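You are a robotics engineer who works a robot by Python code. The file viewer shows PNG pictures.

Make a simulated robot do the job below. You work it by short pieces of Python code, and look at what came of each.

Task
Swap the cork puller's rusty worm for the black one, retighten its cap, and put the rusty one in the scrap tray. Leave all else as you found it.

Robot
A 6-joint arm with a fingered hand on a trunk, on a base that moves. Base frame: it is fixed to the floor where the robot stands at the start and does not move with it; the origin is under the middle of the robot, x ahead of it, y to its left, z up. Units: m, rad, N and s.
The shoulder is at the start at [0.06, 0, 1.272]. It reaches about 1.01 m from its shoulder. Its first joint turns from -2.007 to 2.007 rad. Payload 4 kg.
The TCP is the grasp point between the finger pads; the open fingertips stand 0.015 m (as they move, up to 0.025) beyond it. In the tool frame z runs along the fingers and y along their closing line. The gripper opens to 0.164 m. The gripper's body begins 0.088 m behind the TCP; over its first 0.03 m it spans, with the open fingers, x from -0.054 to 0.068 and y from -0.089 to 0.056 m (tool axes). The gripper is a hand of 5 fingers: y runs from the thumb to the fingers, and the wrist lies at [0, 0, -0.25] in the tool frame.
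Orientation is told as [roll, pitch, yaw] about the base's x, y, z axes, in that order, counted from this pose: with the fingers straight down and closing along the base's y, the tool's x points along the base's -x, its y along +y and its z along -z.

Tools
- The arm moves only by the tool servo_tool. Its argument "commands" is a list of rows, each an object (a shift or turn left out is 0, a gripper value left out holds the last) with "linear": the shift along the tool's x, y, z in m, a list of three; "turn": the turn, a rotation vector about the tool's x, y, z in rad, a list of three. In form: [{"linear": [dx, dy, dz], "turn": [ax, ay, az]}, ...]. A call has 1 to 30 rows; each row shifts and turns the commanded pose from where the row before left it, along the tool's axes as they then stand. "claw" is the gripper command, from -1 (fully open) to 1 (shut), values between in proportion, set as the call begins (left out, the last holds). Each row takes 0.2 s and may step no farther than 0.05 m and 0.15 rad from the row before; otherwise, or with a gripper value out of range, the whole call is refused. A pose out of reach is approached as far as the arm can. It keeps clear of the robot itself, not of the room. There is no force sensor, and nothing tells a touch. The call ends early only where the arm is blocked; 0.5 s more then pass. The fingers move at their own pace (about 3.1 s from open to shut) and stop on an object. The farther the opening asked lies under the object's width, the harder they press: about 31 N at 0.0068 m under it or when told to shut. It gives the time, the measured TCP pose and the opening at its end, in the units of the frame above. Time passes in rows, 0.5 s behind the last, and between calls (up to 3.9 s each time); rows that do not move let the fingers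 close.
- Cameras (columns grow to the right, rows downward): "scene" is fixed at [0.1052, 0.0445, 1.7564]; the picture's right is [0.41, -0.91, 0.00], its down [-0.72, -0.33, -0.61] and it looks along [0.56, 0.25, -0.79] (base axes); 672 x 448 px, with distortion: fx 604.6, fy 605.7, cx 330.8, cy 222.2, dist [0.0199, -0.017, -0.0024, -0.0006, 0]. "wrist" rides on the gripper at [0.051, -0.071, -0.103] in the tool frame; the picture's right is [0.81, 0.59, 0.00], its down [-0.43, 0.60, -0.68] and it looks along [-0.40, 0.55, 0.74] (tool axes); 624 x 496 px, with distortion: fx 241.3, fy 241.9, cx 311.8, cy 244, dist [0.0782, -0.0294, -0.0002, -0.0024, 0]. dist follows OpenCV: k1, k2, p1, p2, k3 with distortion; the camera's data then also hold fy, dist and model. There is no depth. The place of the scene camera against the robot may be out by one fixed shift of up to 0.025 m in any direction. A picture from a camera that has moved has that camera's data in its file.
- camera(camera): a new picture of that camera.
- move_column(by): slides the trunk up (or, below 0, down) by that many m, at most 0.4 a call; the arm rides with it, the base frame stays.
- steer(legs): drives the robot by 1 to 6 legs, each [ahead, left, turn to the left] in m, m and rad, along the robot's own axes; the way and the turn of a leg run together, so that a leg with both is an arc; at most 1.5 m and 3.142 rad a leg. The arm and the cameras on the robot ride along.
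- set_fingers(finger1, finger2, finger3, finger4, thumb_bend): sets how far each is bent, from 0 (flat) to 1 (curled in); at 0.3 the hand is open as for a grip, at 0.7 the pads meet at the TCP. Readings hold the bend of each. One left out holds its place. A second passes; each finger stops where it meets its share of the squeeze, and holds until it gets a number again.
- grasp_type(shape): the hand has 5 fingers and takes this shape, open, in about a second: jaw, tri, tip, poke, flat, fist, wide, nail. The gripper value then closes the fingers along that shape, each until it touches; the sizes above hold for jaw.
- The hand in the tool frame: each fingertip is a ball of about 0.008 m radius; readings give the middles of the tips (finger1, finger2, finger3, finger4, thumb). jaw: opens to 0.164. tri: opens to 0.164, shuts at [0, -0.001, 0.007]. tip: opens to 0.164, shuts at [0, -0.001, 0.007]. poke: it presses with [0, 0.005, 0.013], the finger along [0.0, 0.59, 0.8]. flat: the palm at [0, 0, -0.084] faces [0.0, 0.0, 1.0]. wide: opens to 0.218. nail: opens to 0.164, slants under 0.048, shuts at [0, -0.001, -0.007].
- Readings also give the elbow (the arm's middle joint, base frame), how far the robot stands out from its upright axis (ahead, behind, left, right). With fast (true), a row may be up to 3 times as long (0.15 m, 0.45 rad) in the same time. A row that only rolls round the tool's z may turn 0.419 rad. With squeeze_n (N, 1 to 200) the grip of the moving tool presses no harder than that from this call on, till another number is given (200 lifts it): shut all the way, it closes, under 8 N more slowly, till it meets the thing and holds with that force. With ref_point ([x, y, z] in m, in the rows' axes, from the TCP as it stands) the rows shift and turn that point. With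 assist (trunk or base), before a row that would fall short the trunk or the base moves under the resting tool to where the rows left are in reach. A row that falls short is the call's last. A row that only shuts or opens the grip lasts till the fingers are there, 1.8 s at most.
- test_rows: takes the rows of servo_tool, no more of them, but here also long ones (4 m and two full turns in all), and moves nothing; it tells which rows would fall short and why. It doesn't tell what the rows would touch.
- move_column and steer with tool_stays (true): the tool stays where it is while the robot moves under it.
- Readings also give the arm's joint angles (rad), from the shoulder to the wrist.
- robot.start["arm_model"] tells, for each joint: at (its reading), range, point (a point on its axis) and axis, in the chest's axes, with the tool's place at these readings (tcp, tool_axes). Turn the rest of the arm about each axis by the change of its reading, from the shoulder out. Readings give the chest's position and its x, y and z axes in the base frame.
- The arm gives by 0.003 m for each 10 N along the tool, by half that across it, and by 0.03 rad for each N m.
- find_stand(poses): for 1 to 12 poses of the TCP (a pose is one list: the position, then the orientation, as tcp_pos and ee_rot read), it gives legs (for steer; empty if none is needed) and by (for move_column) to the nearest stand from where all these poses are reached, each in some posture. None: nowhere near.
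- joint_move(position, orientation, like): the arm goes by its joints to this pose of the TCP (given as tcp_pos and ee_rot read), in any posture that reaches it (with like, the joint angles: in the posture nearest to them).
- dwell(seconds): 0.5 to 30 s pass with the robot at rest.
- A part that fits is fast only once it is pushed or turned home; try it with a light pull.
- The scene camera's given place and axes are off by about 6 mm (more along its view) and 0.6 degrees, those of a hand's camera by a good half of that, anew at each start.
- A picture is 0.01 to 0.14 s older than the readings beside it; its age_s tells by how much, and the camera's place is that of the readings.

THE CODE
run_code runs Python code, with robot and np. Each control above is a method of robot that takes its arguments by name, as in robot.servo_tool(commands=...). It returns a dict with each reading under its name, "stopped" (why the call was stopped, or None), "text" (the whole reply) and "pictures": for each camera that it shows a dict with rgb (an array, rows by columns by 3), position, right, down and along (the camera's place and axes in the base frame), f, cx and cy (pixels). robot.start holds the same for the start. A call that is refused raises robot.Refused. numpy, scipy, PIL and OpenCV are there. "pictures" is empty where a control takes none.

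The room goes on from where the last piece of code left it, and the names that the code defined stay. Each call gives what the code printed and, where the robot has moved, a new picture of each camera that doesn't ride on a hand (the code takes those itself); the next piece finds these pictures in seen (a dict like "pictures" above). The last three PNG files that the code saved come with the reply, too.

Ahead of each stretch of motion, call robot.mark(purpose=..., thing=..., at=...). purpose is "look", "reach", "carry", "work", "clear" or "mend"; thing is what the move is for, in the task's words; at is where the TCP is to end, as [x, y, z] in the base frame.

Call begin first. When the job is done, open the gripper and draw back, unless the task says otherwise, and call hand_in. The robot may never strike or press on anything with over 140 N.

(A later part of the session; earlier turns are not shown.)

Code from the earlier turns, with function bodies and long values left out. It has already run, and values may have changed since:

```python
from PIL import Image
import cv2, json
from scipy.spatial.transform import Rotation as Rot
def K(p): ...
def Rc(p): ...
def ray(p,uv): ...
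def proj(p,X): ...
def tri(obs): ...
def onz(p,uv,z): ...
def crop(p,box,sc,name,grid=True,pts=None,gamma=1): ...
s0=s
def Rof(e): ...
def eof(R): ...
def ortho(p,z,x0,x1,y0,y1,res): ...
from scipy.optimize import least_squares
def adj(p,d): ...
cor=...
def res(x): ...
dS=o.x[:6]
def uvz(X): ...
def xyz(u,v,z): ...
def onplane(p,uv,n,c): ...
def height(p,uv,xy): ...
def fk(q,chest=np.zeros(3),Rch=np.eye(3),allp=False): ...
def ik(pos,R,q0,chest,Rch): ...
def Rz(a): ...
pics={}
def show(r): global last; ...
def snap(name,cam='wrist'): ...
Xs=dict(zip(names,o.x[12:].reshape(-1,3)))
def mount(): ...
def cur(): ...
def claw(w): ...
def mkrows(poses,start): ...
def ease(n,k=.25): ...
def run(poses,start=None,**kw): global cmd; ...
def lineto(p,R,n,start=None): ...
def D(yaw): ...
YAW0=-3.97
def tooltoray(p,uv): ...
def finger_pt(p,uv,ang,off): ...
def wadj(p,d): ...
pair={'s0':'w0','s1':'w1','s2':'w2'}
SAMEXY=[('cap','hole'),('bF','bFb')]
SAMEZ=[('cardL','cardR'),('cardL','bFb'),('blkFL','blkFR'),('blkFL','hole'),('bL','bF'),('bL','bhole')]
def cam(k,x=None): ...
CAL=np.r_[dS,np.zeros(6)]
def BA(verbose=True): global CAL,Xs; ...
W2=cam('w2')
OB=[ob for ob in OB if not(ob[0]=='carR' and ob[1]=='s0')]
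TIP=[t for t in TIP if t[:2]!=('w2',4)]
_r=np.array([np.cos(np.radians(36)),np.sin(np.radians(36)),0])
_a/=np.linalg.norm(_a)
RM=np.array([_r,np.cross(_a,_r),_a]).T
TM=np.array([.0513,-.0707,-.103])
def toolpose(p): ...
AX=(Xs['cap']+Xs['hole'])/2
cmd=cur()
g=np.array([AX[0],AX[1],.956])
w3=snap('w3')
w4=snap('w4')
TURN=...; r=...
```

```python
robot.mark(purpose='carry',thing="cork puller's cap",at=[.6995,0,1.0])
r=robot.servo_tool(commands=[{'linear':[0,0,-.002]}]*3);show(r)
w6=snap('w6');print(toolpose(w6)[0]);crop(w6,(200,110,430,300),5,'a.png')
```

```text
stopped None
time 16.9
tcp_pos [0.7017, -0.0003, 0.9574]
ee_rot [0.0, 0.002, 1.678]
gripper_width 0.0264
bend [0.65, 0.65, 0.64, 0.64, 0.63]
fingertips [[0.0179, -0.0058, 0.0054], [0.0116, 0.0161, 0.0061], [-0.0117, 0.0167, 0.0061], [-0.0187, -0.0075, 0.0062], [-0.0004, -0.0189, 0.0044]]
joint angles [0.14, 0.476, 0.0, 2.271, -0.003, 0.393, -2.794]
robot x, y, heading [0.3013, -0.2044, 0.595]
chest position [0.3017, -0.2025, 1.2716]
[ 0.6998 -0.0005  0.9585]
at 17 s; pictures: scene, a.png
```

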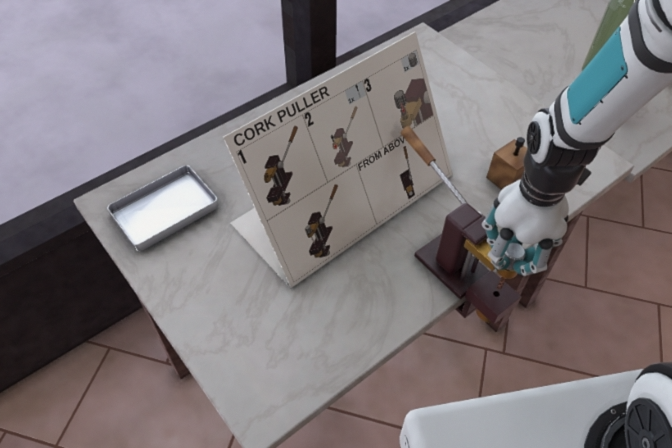

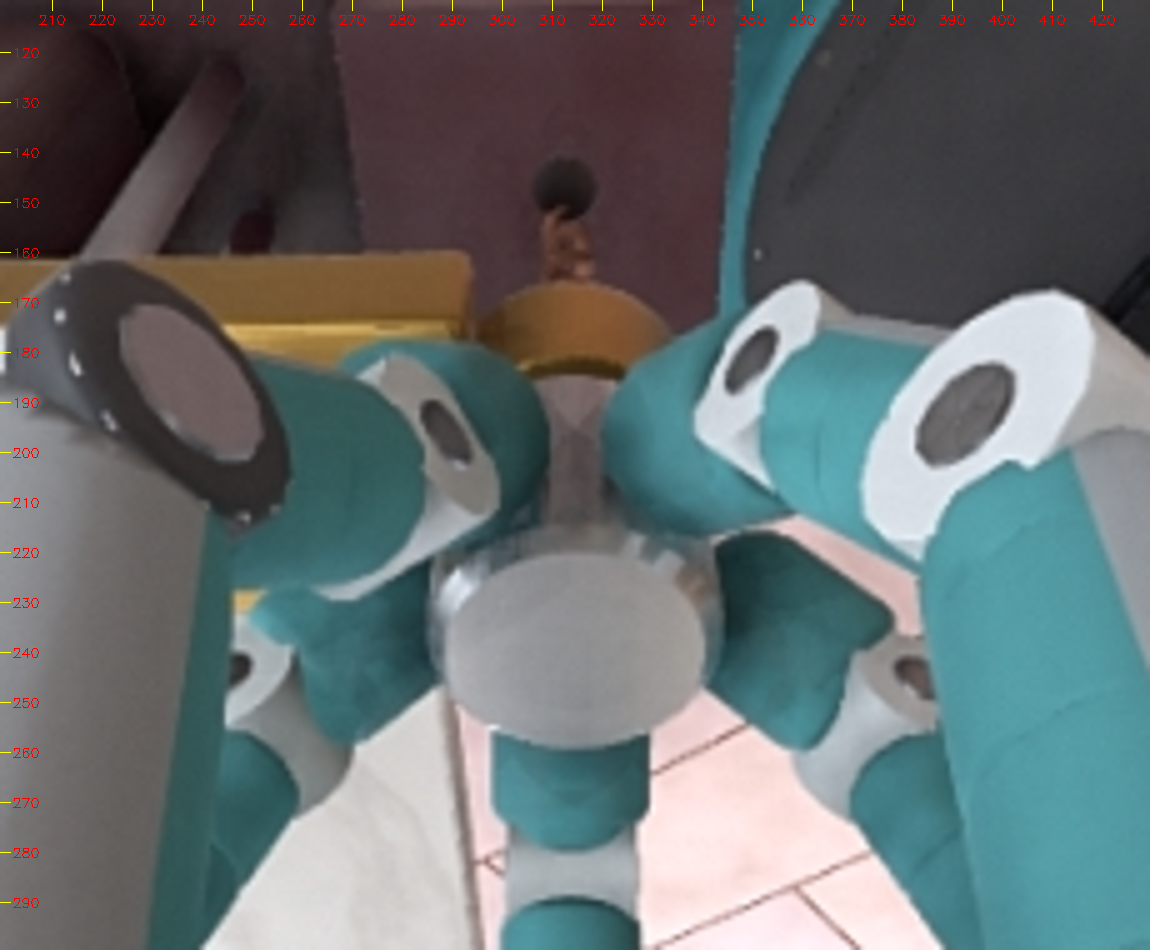

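```python
r=robot.camera(camera='wrist');show(r)
w7=snap('w7');print(toolpose(w7)[0]);crop(w7,(200,110,430,300),5,'a.png')
```

```text
stopped None
time None
tcp_pos None
ee_rot None
gripper_width None
bend None
fingertips None
joint angles None
robot x, y, heading None
chest position None
Traceback (most recent call last):
  File "code15", line 3, in <module>
    w7=snap('w7');print(toolpose(w7)[0]);crop(w7,(200,110,430,300),5,'a.png')
  File "code7", line 10, in snap
    p['tcp']=np.array(r.get('tcp_pos',last['tcp_pos']));p['R']=Rof(r.get('ee_rot',last['ee_rot']));p['tips']=np.array(r.get('fingertips',last['fingertips']));pics[name]=p;return p
                                      ~~~~^^^^^^^^^^^
KeyError: 'tcp_pos'
at 17 s; pictures: none, as the robot has not moved
```

```python
print(r.keys(),r['text'])
last={'tcp_pos':w6['tcp'],'ee_rot':eof(w6['R']),'fingertips':w6['tips']}
w7=snap('w7');print(toolpose(w7)[0]);crop(w7,(200,110,430,300),5,'a.png')
for k in ['w3','w4','w5','w6','w7']:print(k,pics[k]['position'],pics[k]['along'],pics[k]['age_s'])
```

```text
dict_keys(['stopped', 'text', 'taken', 'pictures']) taken
[ 0.6998 -0.0005  0.9585]
w3 [0.7868 0.0095 1.061 ] [-0.6702 -0.0751 -0.7384] 0.028
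w4 [0.7865 0.01   1.0581] [-0.6707 -0.0754 -0.738 ] 0.037
w5 [ 0.7752 -0.0433  1.0598] [-0.5855  0.3357 -0.7379] 0.038
w6 [ 0.7758 -0.0438  1.0614] [-0.588   0.3354 -0.7361] 0.052
w7 [ 0.7758 -0.0438  1.0614] [-0.588   0.3354 -0.7361] 0.052
at 17 s; pictures: a.png
```

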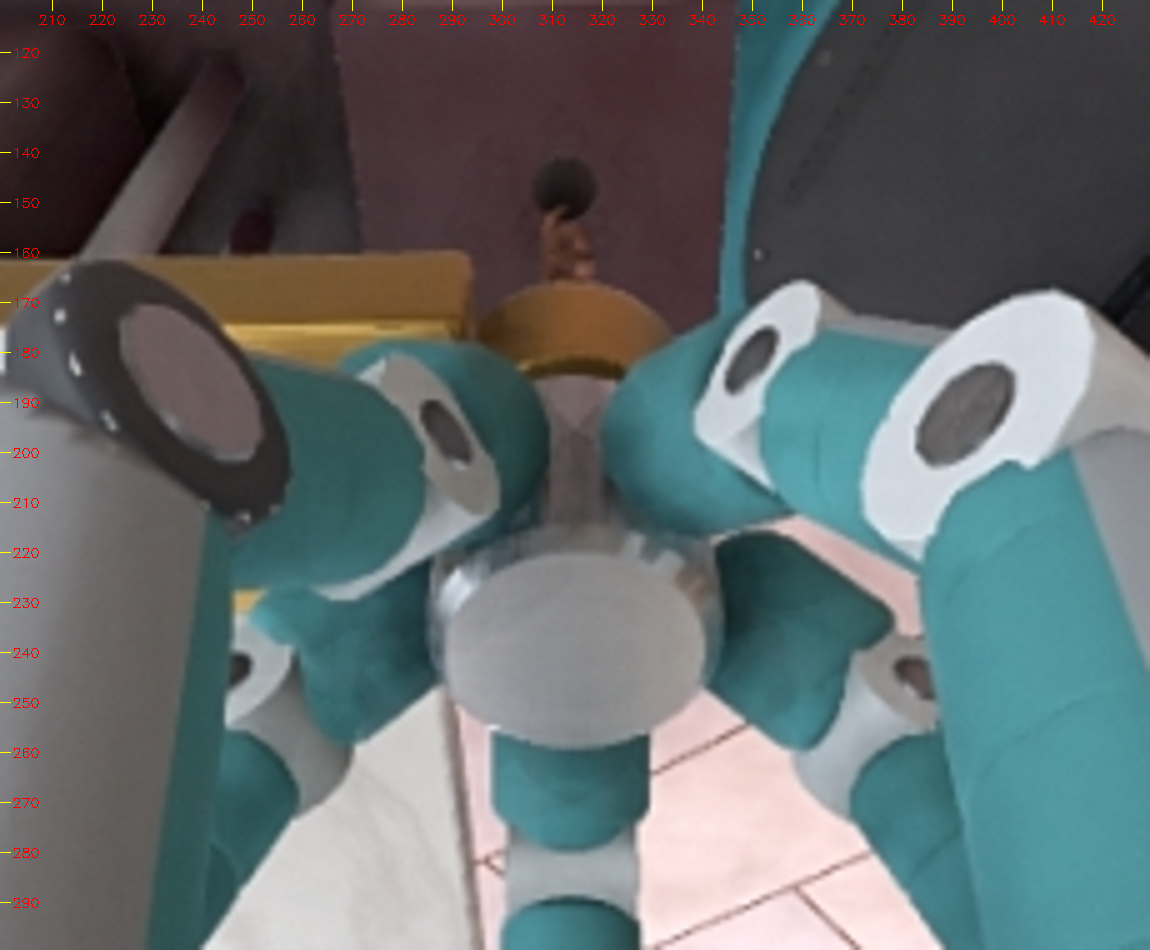

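```python
robot.mark(purpose='work',thing="cork puller's cap",at=[.6995,0,.958])
ts=np.diff(np.r_[0,ease(17,.15)])
print(ts.max()*TURN)
r=robot.servo_tool(commands=[{'linear':[0,0,.005]},{'linear':[0,0,.002]},{'linear':[0,0,0]}]+[{'turn':[0,0,TURN*t]} for t in ts],claw=claw(.046));show(r)
w8=snap('w8');print(toolpose(w8)[0]);crop(w8,(200,140,430,330),5,'a.png')
```

```text
0.3724793174767327
stopped None
time 22.1
tcp_pos [0.7022, -0.0009, 0.9579]
ee_rot [-0.001, 0.008, 2.313]
gripper_width 0.0464
bend [0.59, 0.59, 0.59, 0.59, 0.59]
fingertips [[0.0287, -0.0096, 0.0068], [0.0192, 0.0261, 0.0069], [-0.0182, 0.0256, 0.0066], [-0.0308, -0.01, 0.007], [-0.0007, -0.0307, 0.0063]]
joint angles [0.138, 0.478, 0.0, 2.269, -0.012, 0.391, 2.866]
robot x, y, heading [0.3013, -0.2044, 0.595]
chest position [0.301, -0.2041, 1.2714]
[ 0.7006 -0.0001  0.9585]
at 22 s; pictures: scene, a.png
```

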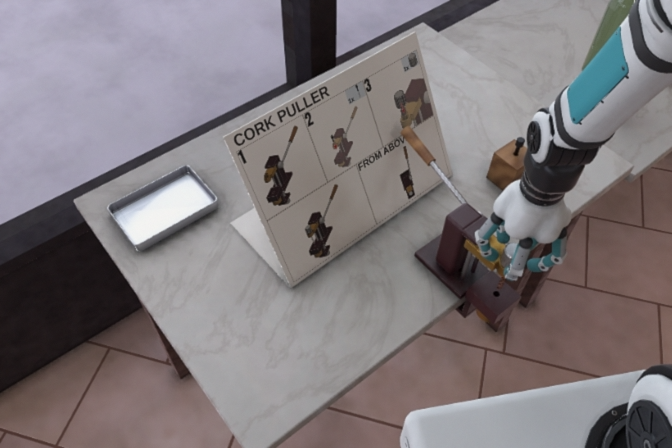

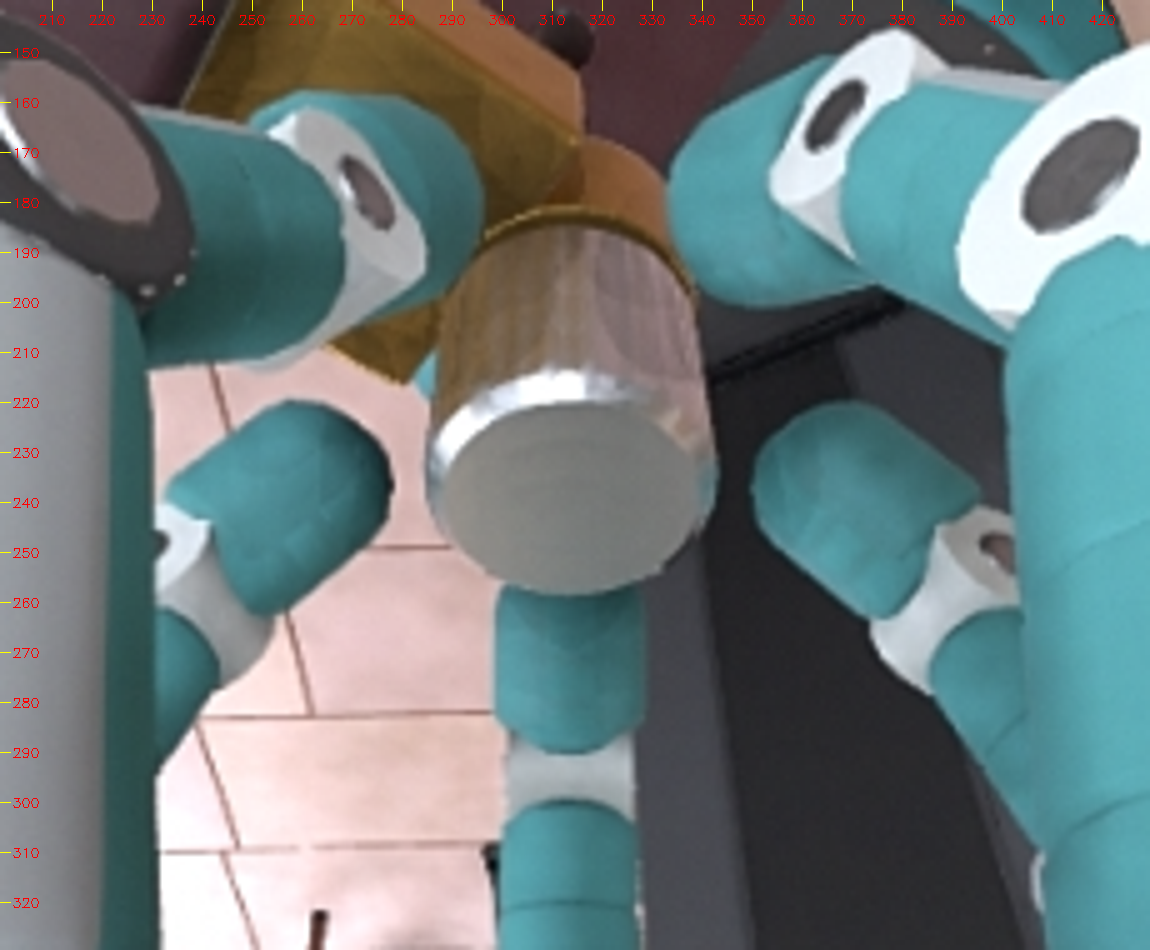

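```python
r=robot.servo_tool(commands=[{'linear':[0,0,0]}],claw=1)
ts=np.diff(np.r_[0,ease(20,.2)])
r=robot.servo_tool(commands=[{'linear':[0,0,-.0055*t],'turn':[0,0,-TURN*t]} for t in ts],fast=True);show(r)
w9=snap('w9');print(toolpose(w9)[0]);crop(w9,(200,110,430,300),5,'a.png')
```

```text
stopped None
time 28.7
tcp_pos [0.7009, -0.0009, 0.9598]
ee_rot [0.001, -0.001, 1.683]
gripper_width 0.0269
bend [0.65, 0.65, 0.64, 0.64, 0.63]
fingertips [[0.0179, -0.005, 0.0068], [0.0122, 0.0157, 0.0051], [-0.0124, 0.0168, 0.0059], [-0.0202, -0.0063, 0.0064], [-0.0001, -0.0183, 0.0046]]
joint angles [0.143, 0.473, 0.0, 2.271, 0.0, 0.396, -2.805]
robot x, y, heading [0.3013, -0.2044, 0.595]
chest position [0.3026, -0.2042, 1.2715]
[ 0.7002 -0.0005  0.9596]
at 29 s; pictures: scene, a.png
```

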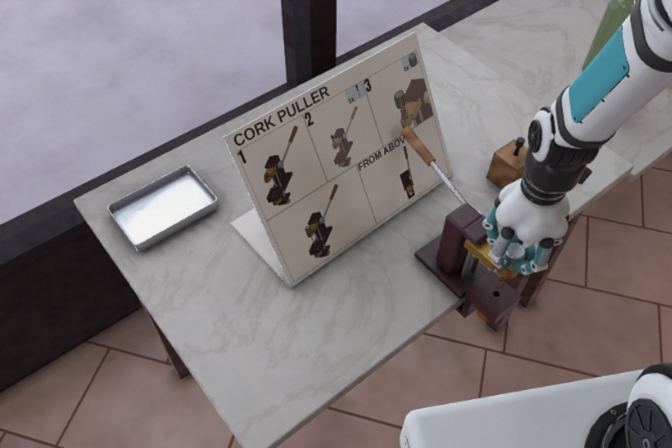

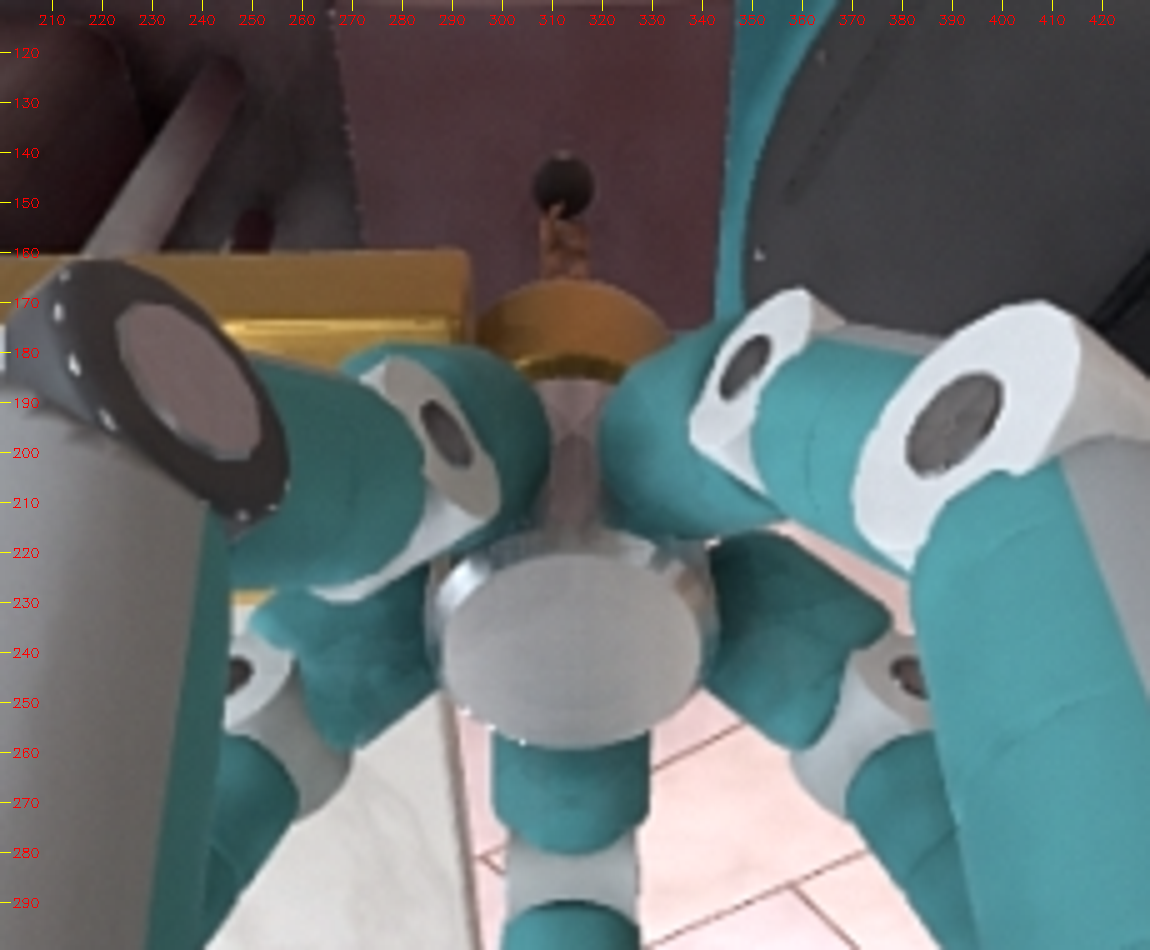

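```python
def windback(dz,sign=1,turn=5.65):
    ts=np.diff(np.r_[0,ease(17,.15)])
    return robot.servo_tool(commands=[{'linear':[0,0,dz]},{'linear':[0,0,0]}]+[{'turn':[0,0,sign*turn*t]} for t in ts],claw=claw(.046))
def sweep(dz,sign=-1,turn=5.65,n=20):
    robot.servo_tool(commands=[{'linear':[0,0,0]}],claw=1)
    ts=np.diff(np.r_[0,ease(n,.2)])
    return robot.servo_tool(commands=[{'linear':[0,0,dz*t],'turn':[0,0,sign*turn*t]} for t in ts],fast=True)
r=windback(.004);show(r)
w10=snap('w10');crop(w10,(250,140,380,270),8,'b.png')
r=sweep(-.0055);show(r)
w11=snap('w11');print(toolpose(w11)[0]);crop(w11,(200,110,430,300),5,'a.png')
```

```text
stopped None
time 33.4
tcp_pos [0.6996, -0.0008, 0.9596]
ee_rot [0.002, 0.004, 2.316]
gripper_width 0.048
bend [0.59, 0.59, 0.59, 0.59, 0.58]
fingertips [[0.0311, -0.0092, 0.0057], [0.0185, 0.0252, 0.0058], [-0.0194, 0.0249, 0.0055], [-0.0289, -0.0094, 0.0068], [-0.0001, -0.031, 0.0066]]
joint angles [0.138, 0.473, 0.0, 2.269, -0.007, 0.398, 2.857]
robot x, y, heading [0.3013, -0.2044, 0.595]
chest position [0.3004, -0.2042, 1.2706]
stopped None
time 39.4
tcp_pos [0.7014, -0.0009, 0.9614]
ee_rot [-0.001, 0.002, 1.683]
gripper_width 0.0245
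bend [0.65, 0.64, 0.64, 0.64, 0.64]
fingertips [[0.0176, -0.0064, 0.0053], [0.0132, 0.0156, 0.005], [-0.0115, 0.0174, 0.0059], [-0.0185, -0.0051, 0.007], [-0.0005, -0.0183, 0.0061]]
joint angles [0.14, 0.469, 0.0, 2.269, -0.003, 0.401, -2.798]
robot x, y, heading [0.3012, -0.2044, 0.595]
chest position [0.3018, -0.2033, 1.2722]
[ 0.6988 -0.0011  0.9619]
at 39 s; pictures: scene, b.png, a.png
```

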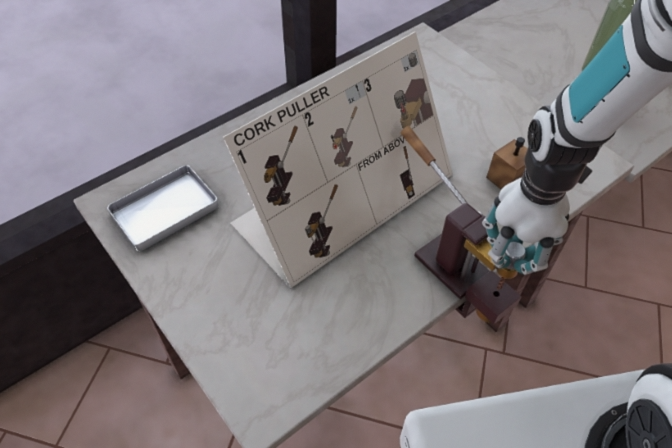

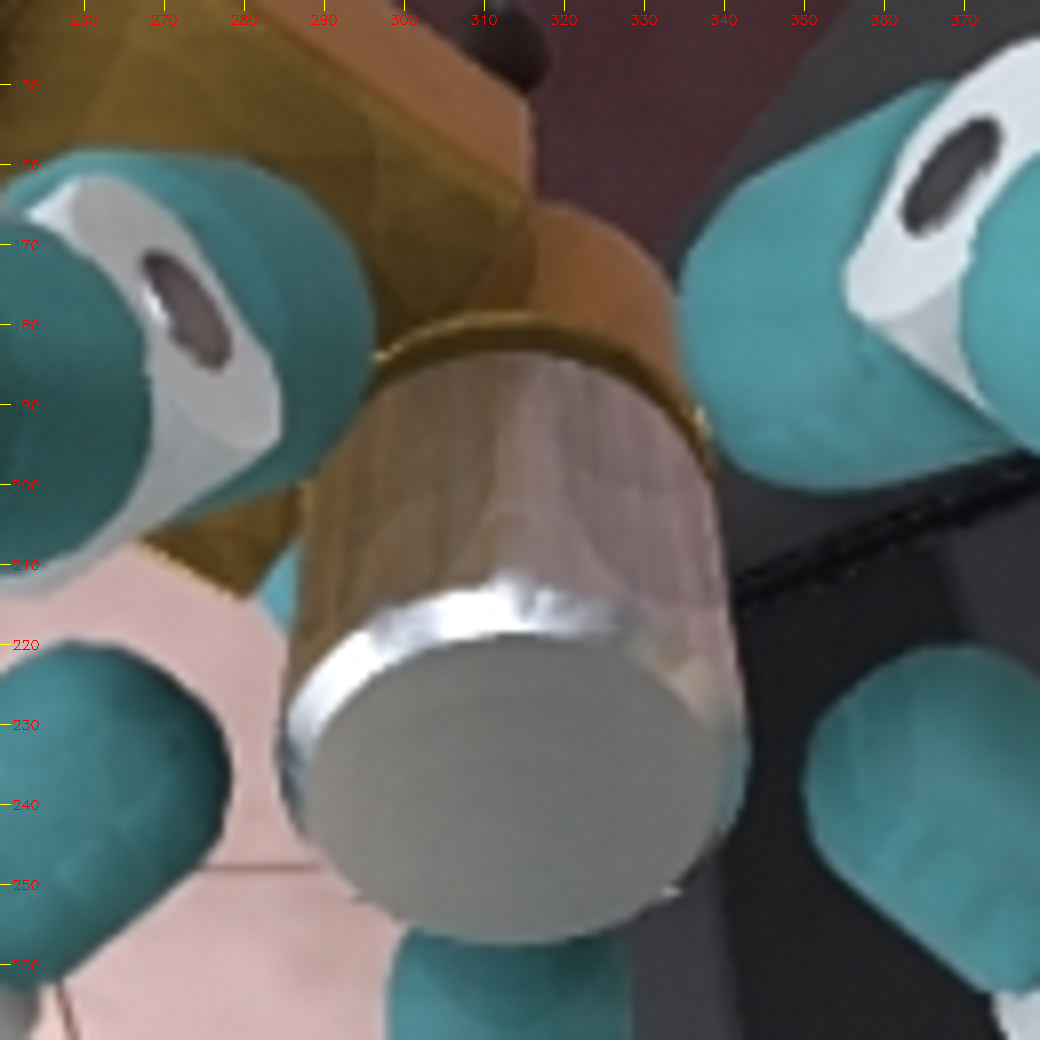

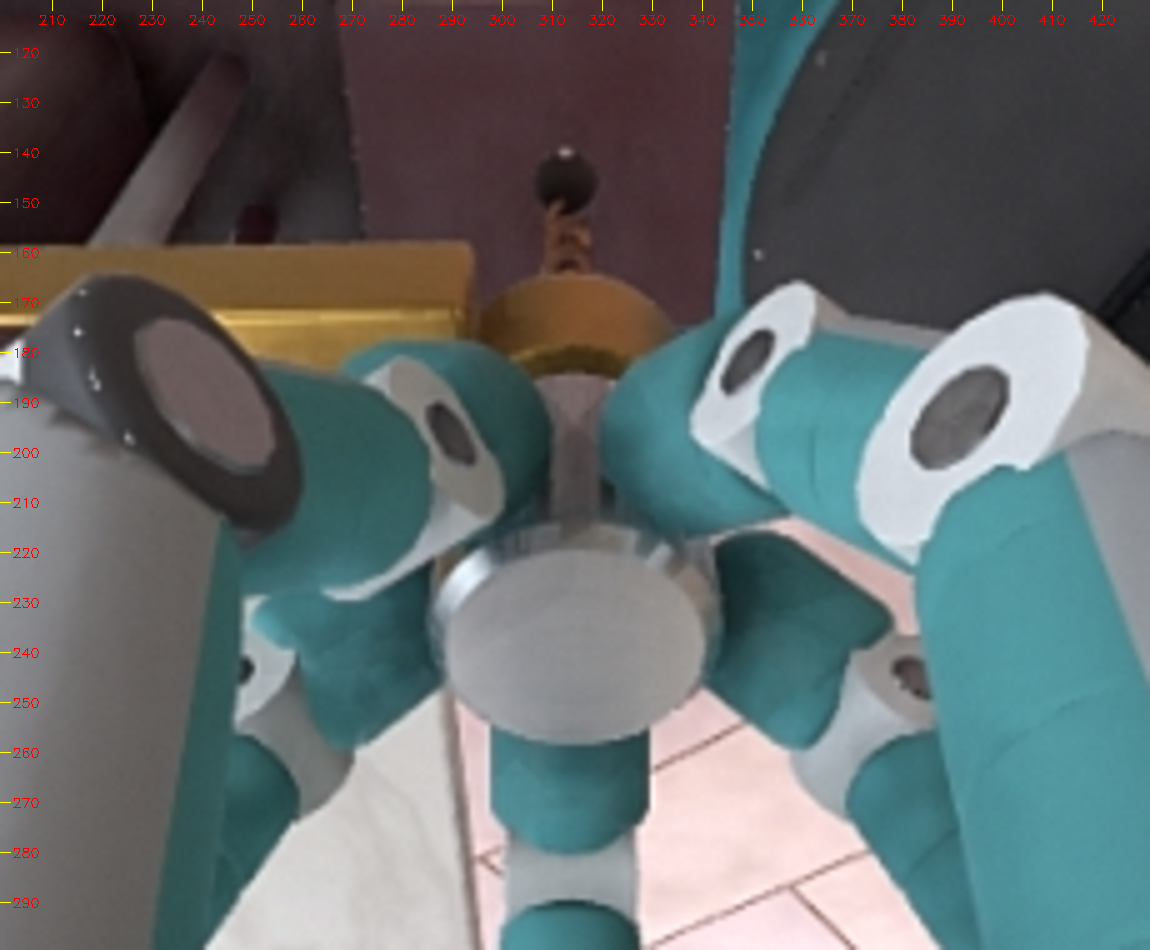

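```python
r=windback(.0042);show(r)
w12=snap('w12');crop(w12,(250,140,380,270),8,'b.png')
r=sweep(-.0055);show(r)
w13=snap('w13');print(toolpose(w13)[0]);crop(w13,(200,110,430,300),5,'a.png')
```

```text
stopped None
time 43.5
tcp_pos [0.7022, -0.0008, 0.961]
ee_rot [0.001, -0.001, 2.312]
gripper_width 0.0471
bend [0.59, 0.59, 0.59, 0.59, 0.58]
fingertips [[0.03, -0.0091, 0.0072], [0.0173, 0.0265, 0.0059], [-0.0184, 0.0257, 0.0072], [-0.0291, -0.0094, 0.0076], [0.0006, -0.0315, 0.0065]]
joint angles [0.143, 0.473, 0.0, 2.267, 0.003, 0.4, 2.847]
robot x, y, heading [0.3013, -0.2044, 0.595]
chest position [0.3013, -0.2034, 1.2723]
stopped None
time 49.3
tcp_pos [0.6999, -0.001, 0.9615]
ee_rot [-0.002, -0.004, 1.688]
gripper_width 0.0246
bend [0.65, 0.65, 0.64, 0.64, 0.64]
fingertips [[0.0174, -0.0061, 0.0059], [0.0115, 0.016, 0.0064], [-0.0122, 0.0177, 0.0061], [-0.0185, -0.0061, 0.0063], [-0.0005, -0.0188, 0.006]]
joint angles [0.141, 0.466, 0.0, 2.274, 0.005, 0.396, -2.813]
robot x, y, heading [0.3013, -0.2044, 0.595]
chest position [0.3019, -0.2035, 1.2722]
[ 0.7002 -0.0017  0.9615]
at 49 s; pictures: scene, b.png, a.png
```

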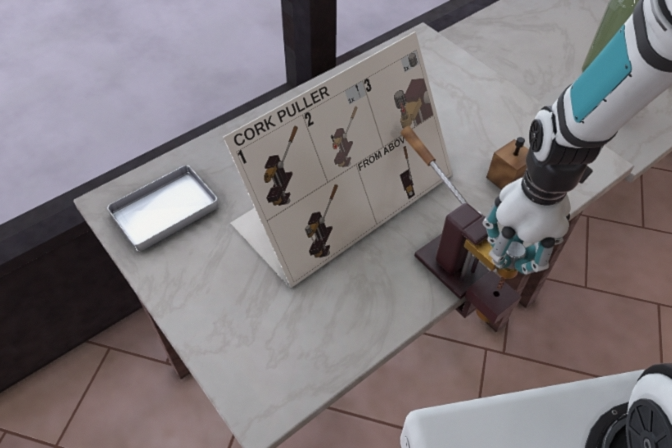

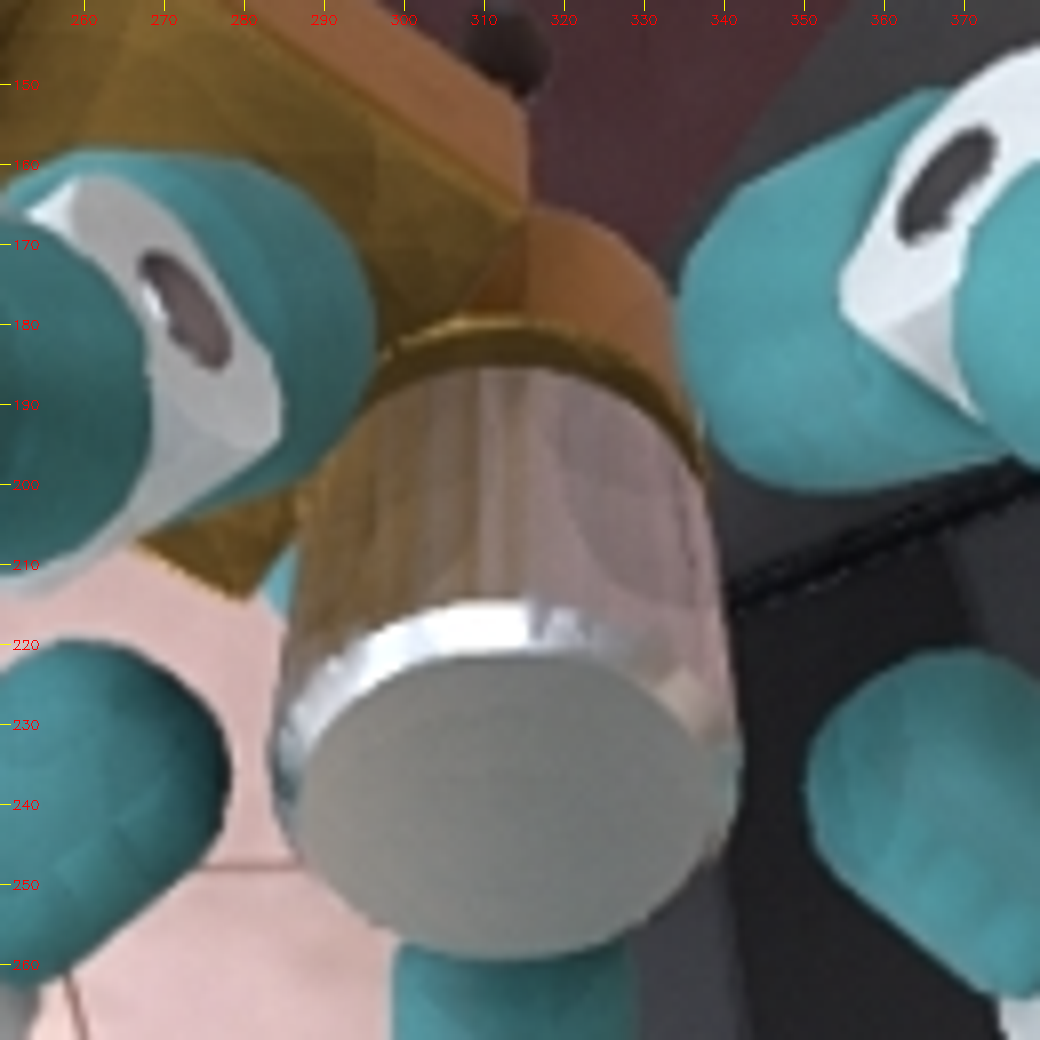

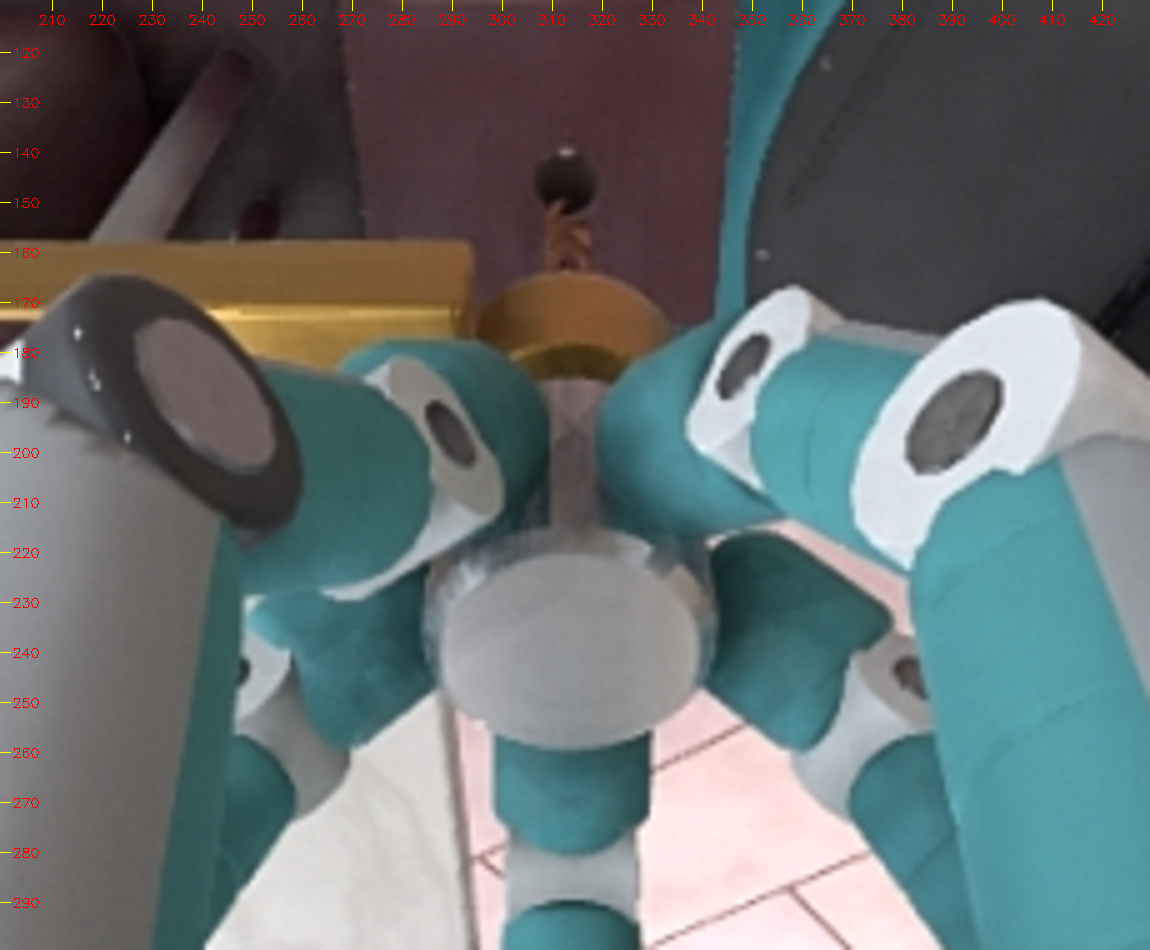

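```python
ks=['w3','w8','w10','w12','w4','w5','w7','w9','w11','w13']
ims=[]
for k in ks:
    c=pics[k]['rgb'][160:200,304:324];ims.append(cv2.resize(c,None,fx=7,fy=14,interpolation=cv2.INTER_CUBIC))
    col=pics[k]['rgb'][:,312:317].astype(float).mean(1)
    yy=np.arange(172,195);b=col[yy,2]/col[yy,0]
    # cap's lower edge: blue ratio rises
    lo=b[:6].mean();hi=b[-5:].mean();bb=col[yy,2];th=(bb.min()+bb[-5:].mean())/2
    i=np.where(bb>th)[0];i=i[i>np.argmin(bb)][0];e=yy[i-1]+(th-bb[i-1])/(bb[i]-bb[i-1])
    print(k,round(e,2),np.round(col[175:190,0]).astype(int))
Image.fromarray(np.hstack(ims)).save('a.png')
```

```text
w3 182.33 [ 84  84  84  82  81  80  79 100 151  78  74  98  98 100 102]
w8 184.96 [ 88  86  85  84  84  89 125  98  69  67  89  98  99 102 105]
w10 183.67 [ 81  84  82  89 120  92  60  58  60  98  98 101 104 110 112]
w12 185.54 [ 90  89  88  86 103 116  73  66  66  62  68 109 110 112 116]
w4 182.75 [ 80  80  78  76  73  72  70  70 113 127  66  72  87  87  87]
w5 185.31 [130 130 129 127 122 120 115  92  66  59  69 130 125 123 122]
w7 184.44 [127 127 125 123 119 118  95  68  60  63 114 118 116 115 114]
w9 185.1 [126 127 127 124 121 104  76  64  61  62  80 116 113 112 113]
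w11 184.14 [122 122 121 115  87  67  63  63  60  79 122 118 116 117 117]
w13 185.04 [128 128 126 113  80  66  66  65  63  62  83 117 115 113 113]
at 49 s; pictures: a.png
```

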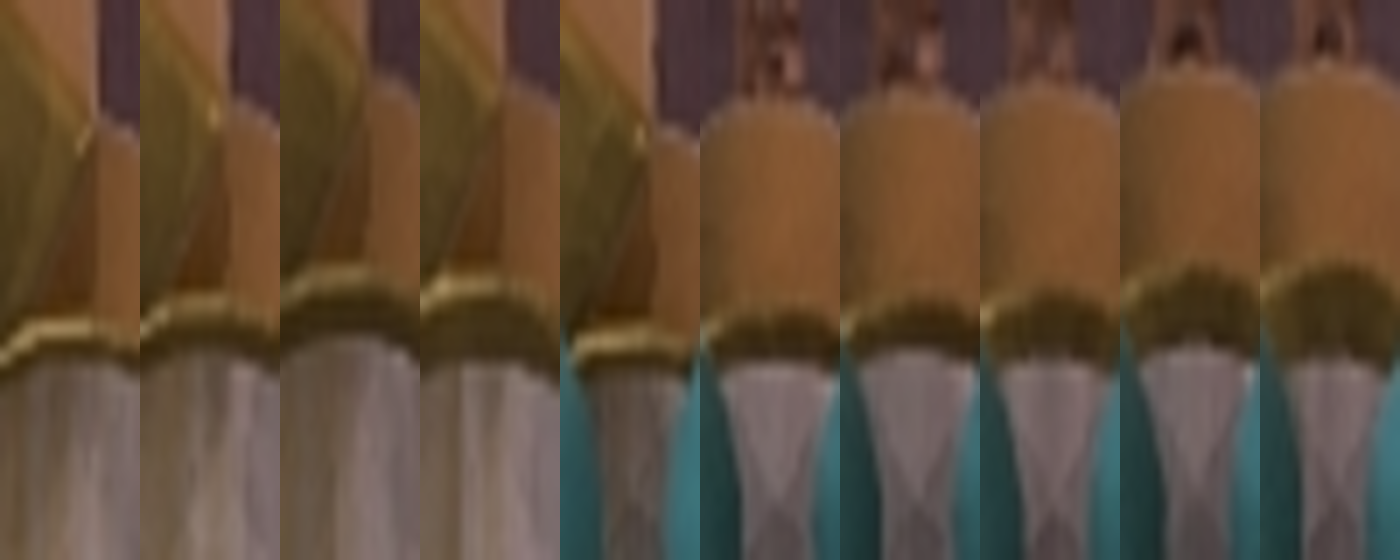

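```python
r=windback(.0042);print(r['tcp_pos'],r['joint angles'])
w14=snap('w14');crop(w14,(250,140,380,270),8,'b.png')
r=sweep(-.0055);show(r)
w15=snap('w15');print(toolpose(w15)[0]);crop(w15,(200,110,430,300),5,'a.png')
```

```text
[0.7027, -0.0006, 0.9623] [0.141, 0.468, 0.0, 2.269, 0.003, 0.403, 2.848]
stopped None
time 59.2
tcp_pos [0.7019, -0.0002, 0.9666]
ee_rot [-0.003, 0.001, 1.692]
gripper_width 0.023
bend [0.65, 0.64, 0.64, 0.64, 0.65]
fingertips [[0.0178, -0.0062, 0.0059], [0.0121, 0.017, 0.0054], [-0.0123, 0.0166, 0.0064], [-0.0191, -0.0058, 0.0056], [0.0005, -0.0186, 0.0071]]
joint angles [0.141, 0.457, 0.0, 2.269, -0.002, 0.415, -2.808]
robot x, y, heading [0.3013, -0.2044, 0.595]
chest position [0.301, -0.2042, 1.2727]
[ 0.7011 -0.0006  0.9664]
at 59 s; pictures: scene, b.png, a.png
```

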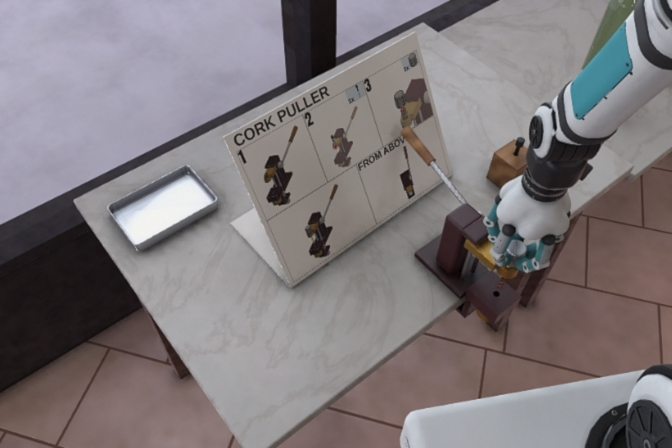

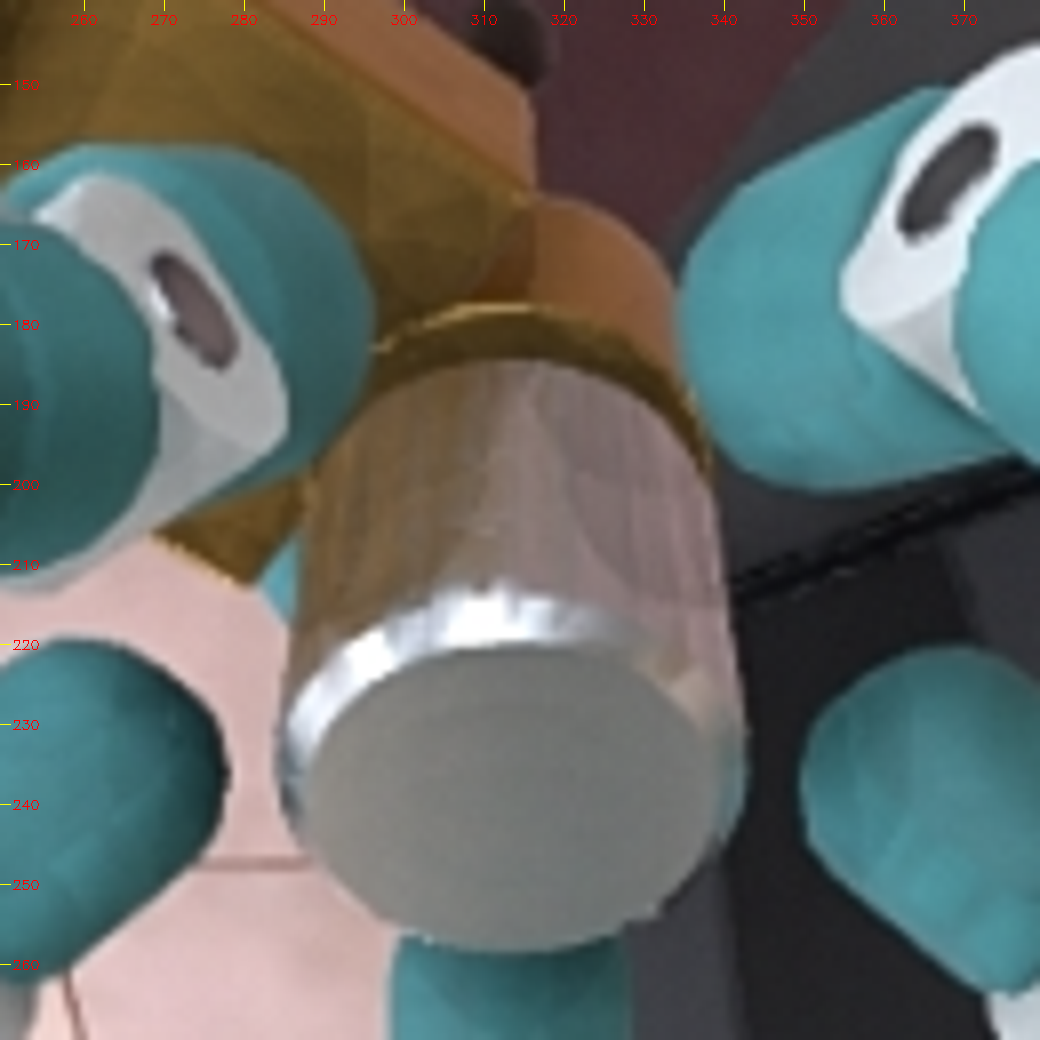

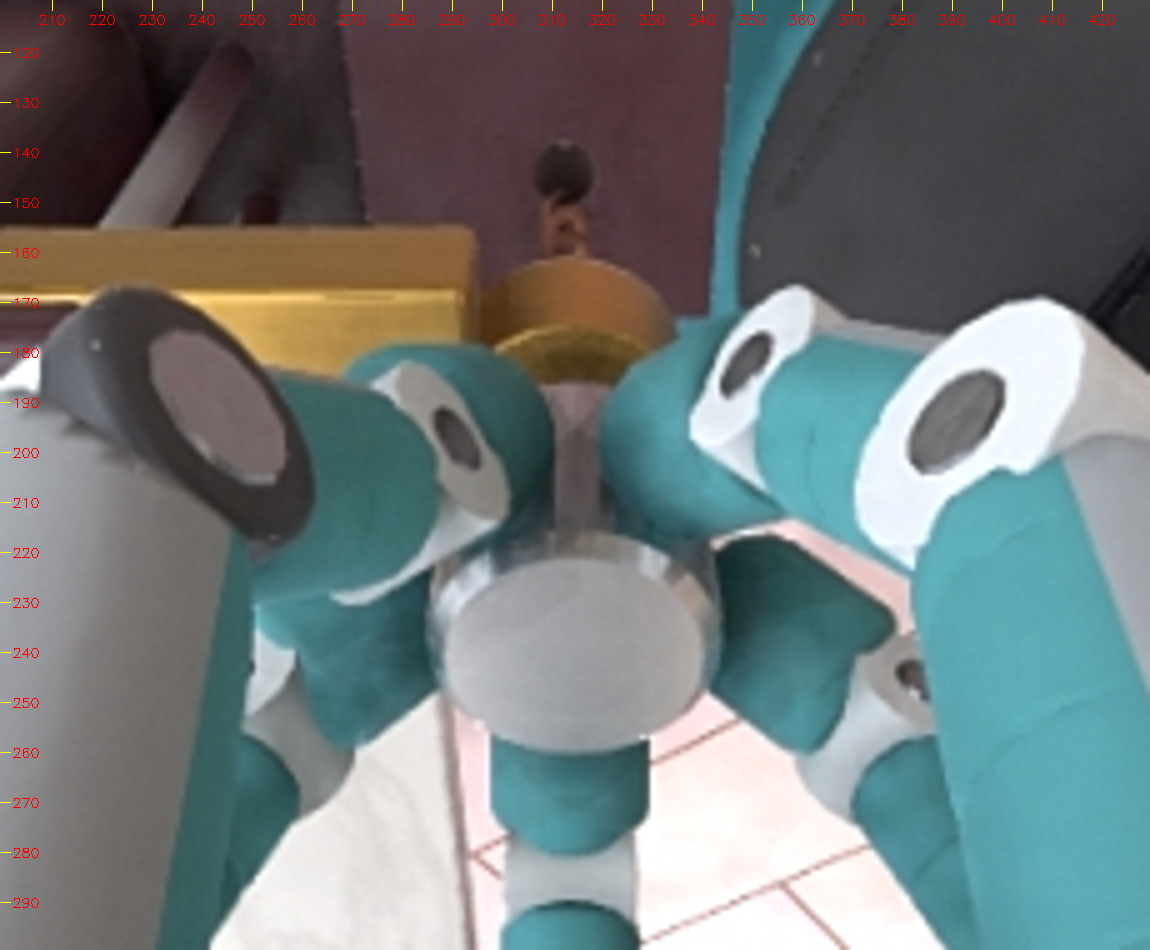

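```python
def tray_(p,uv):
    P=wadj(p,CAL[6:12]);t,R=toolpose(p);o_,d=ray(P,uv);return R.T@(o_-t),R.T@d
def tool_at_r(p,uv,rad):
    o_,d=tray_(p,uv);e=o_[:2]/np.linalg.norm(o_[:2]);t=(rad-o_[:2]@e)/(d[:2]@e);return o_+t*d
cb=tool_at_r(w15,(314.5,186),.016);ct=tool_at_r(w15,(314.5,240.5),0);print('cap bottom/top in tool',cb,ct)
ZT=.803
from scipy.interpolate import CubicSpline
def smooth(way,n,rad=.02,k=.25):
    # polyline with rounded corners, sampled with ease
    way=[np.array(w,float) for w in way];pts=[way[0]]
    for a,b,c in zip(way,way[1:],way[2:]):
        ra=min(rad,np.linalg.norm(b-a)*.5);rc=min(rad,np.linalg.norm(c-b)*.5)
        p=b+(a-b)/np.linalg.norm(a-b)*ra;q=b+(c-b)/np.linalg.norm(c-b)*rc
        pts+=[(1-t)**2*p+2*t*(1-t)*b+t*t*q for t in np.linspace(0,1,12)]
    pts.append(way[-1]);pts=np.array(pts);s_=np.r_[0,np.cumsum(np.linalg.norm(np.diff(pts,axis=0),axis=1)+1e-9)]
    ts=ease(n,k);return [np.array([np.interp(t*s_[-1],s_,pts[:,j]) for j in range(3)]) for t in ts],ts
cmd=(np.array([.7005,-.0005,.9667]),D(1.69))
PARK=xyz(.455,.43,ZT+cb[2]-.0015);print(PARK)
up=cmd[0]+[0,0,.03]
poses=lineto(up,D(1.69),4)
P,ts=smooth([up,up+[0,0,.035],PARK+[0,0,.20],PARK+[0,0,.012]],15,rad=.06)
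poses+=[(p,D(1.69+.4*t)) for p,t in zip(P,ts)]
poses+=[(PARK+[0,0,h],D(2.09)) for h in (.007,.003,0,0)]
robot.mark(purpose='carry',thing="cork puller's cap",at=PARK.tolist())
r=run(poses)
w16=snap('w16');crop(w16,(0,0,624,496),2,'a.png');crop(w16,(250,140,380,270),8,'b.png')
```

```text
cap bottom/top in tool [ 0.0094 -0.013   0.023 ] [-0.0001 -0.     -0.0065]
[0.6031 0.168  0.8245]
stopped None
time 63.9
tcp_pos [0.6038, 0.1696, 0.826]
ee_rot [-0.003, 0.002, 2.085]
gripper_width 0.023
bend [0.65, 0.64, 0.64, 0.64, 0.65]
fingertips [[0.0178, -0.0062, 0.0059], [0.0103, 0.0167, 0.0065], [-0.0126, 0.0161, 0.006], [-0.0191, -0.0058, 0.0056], [0.0005, -0.0186, 0.0071]]
joint angles [-0.335, 0.89, 0.0, 2.039, -0.007, 0.209, -2.721]
robot x, y, heading [0.3013, -0.2044, 0.595]
chest position [0.3012, -0.2025, 1.2717]
at 64 s; pictures: scene, a.png, b.png
```

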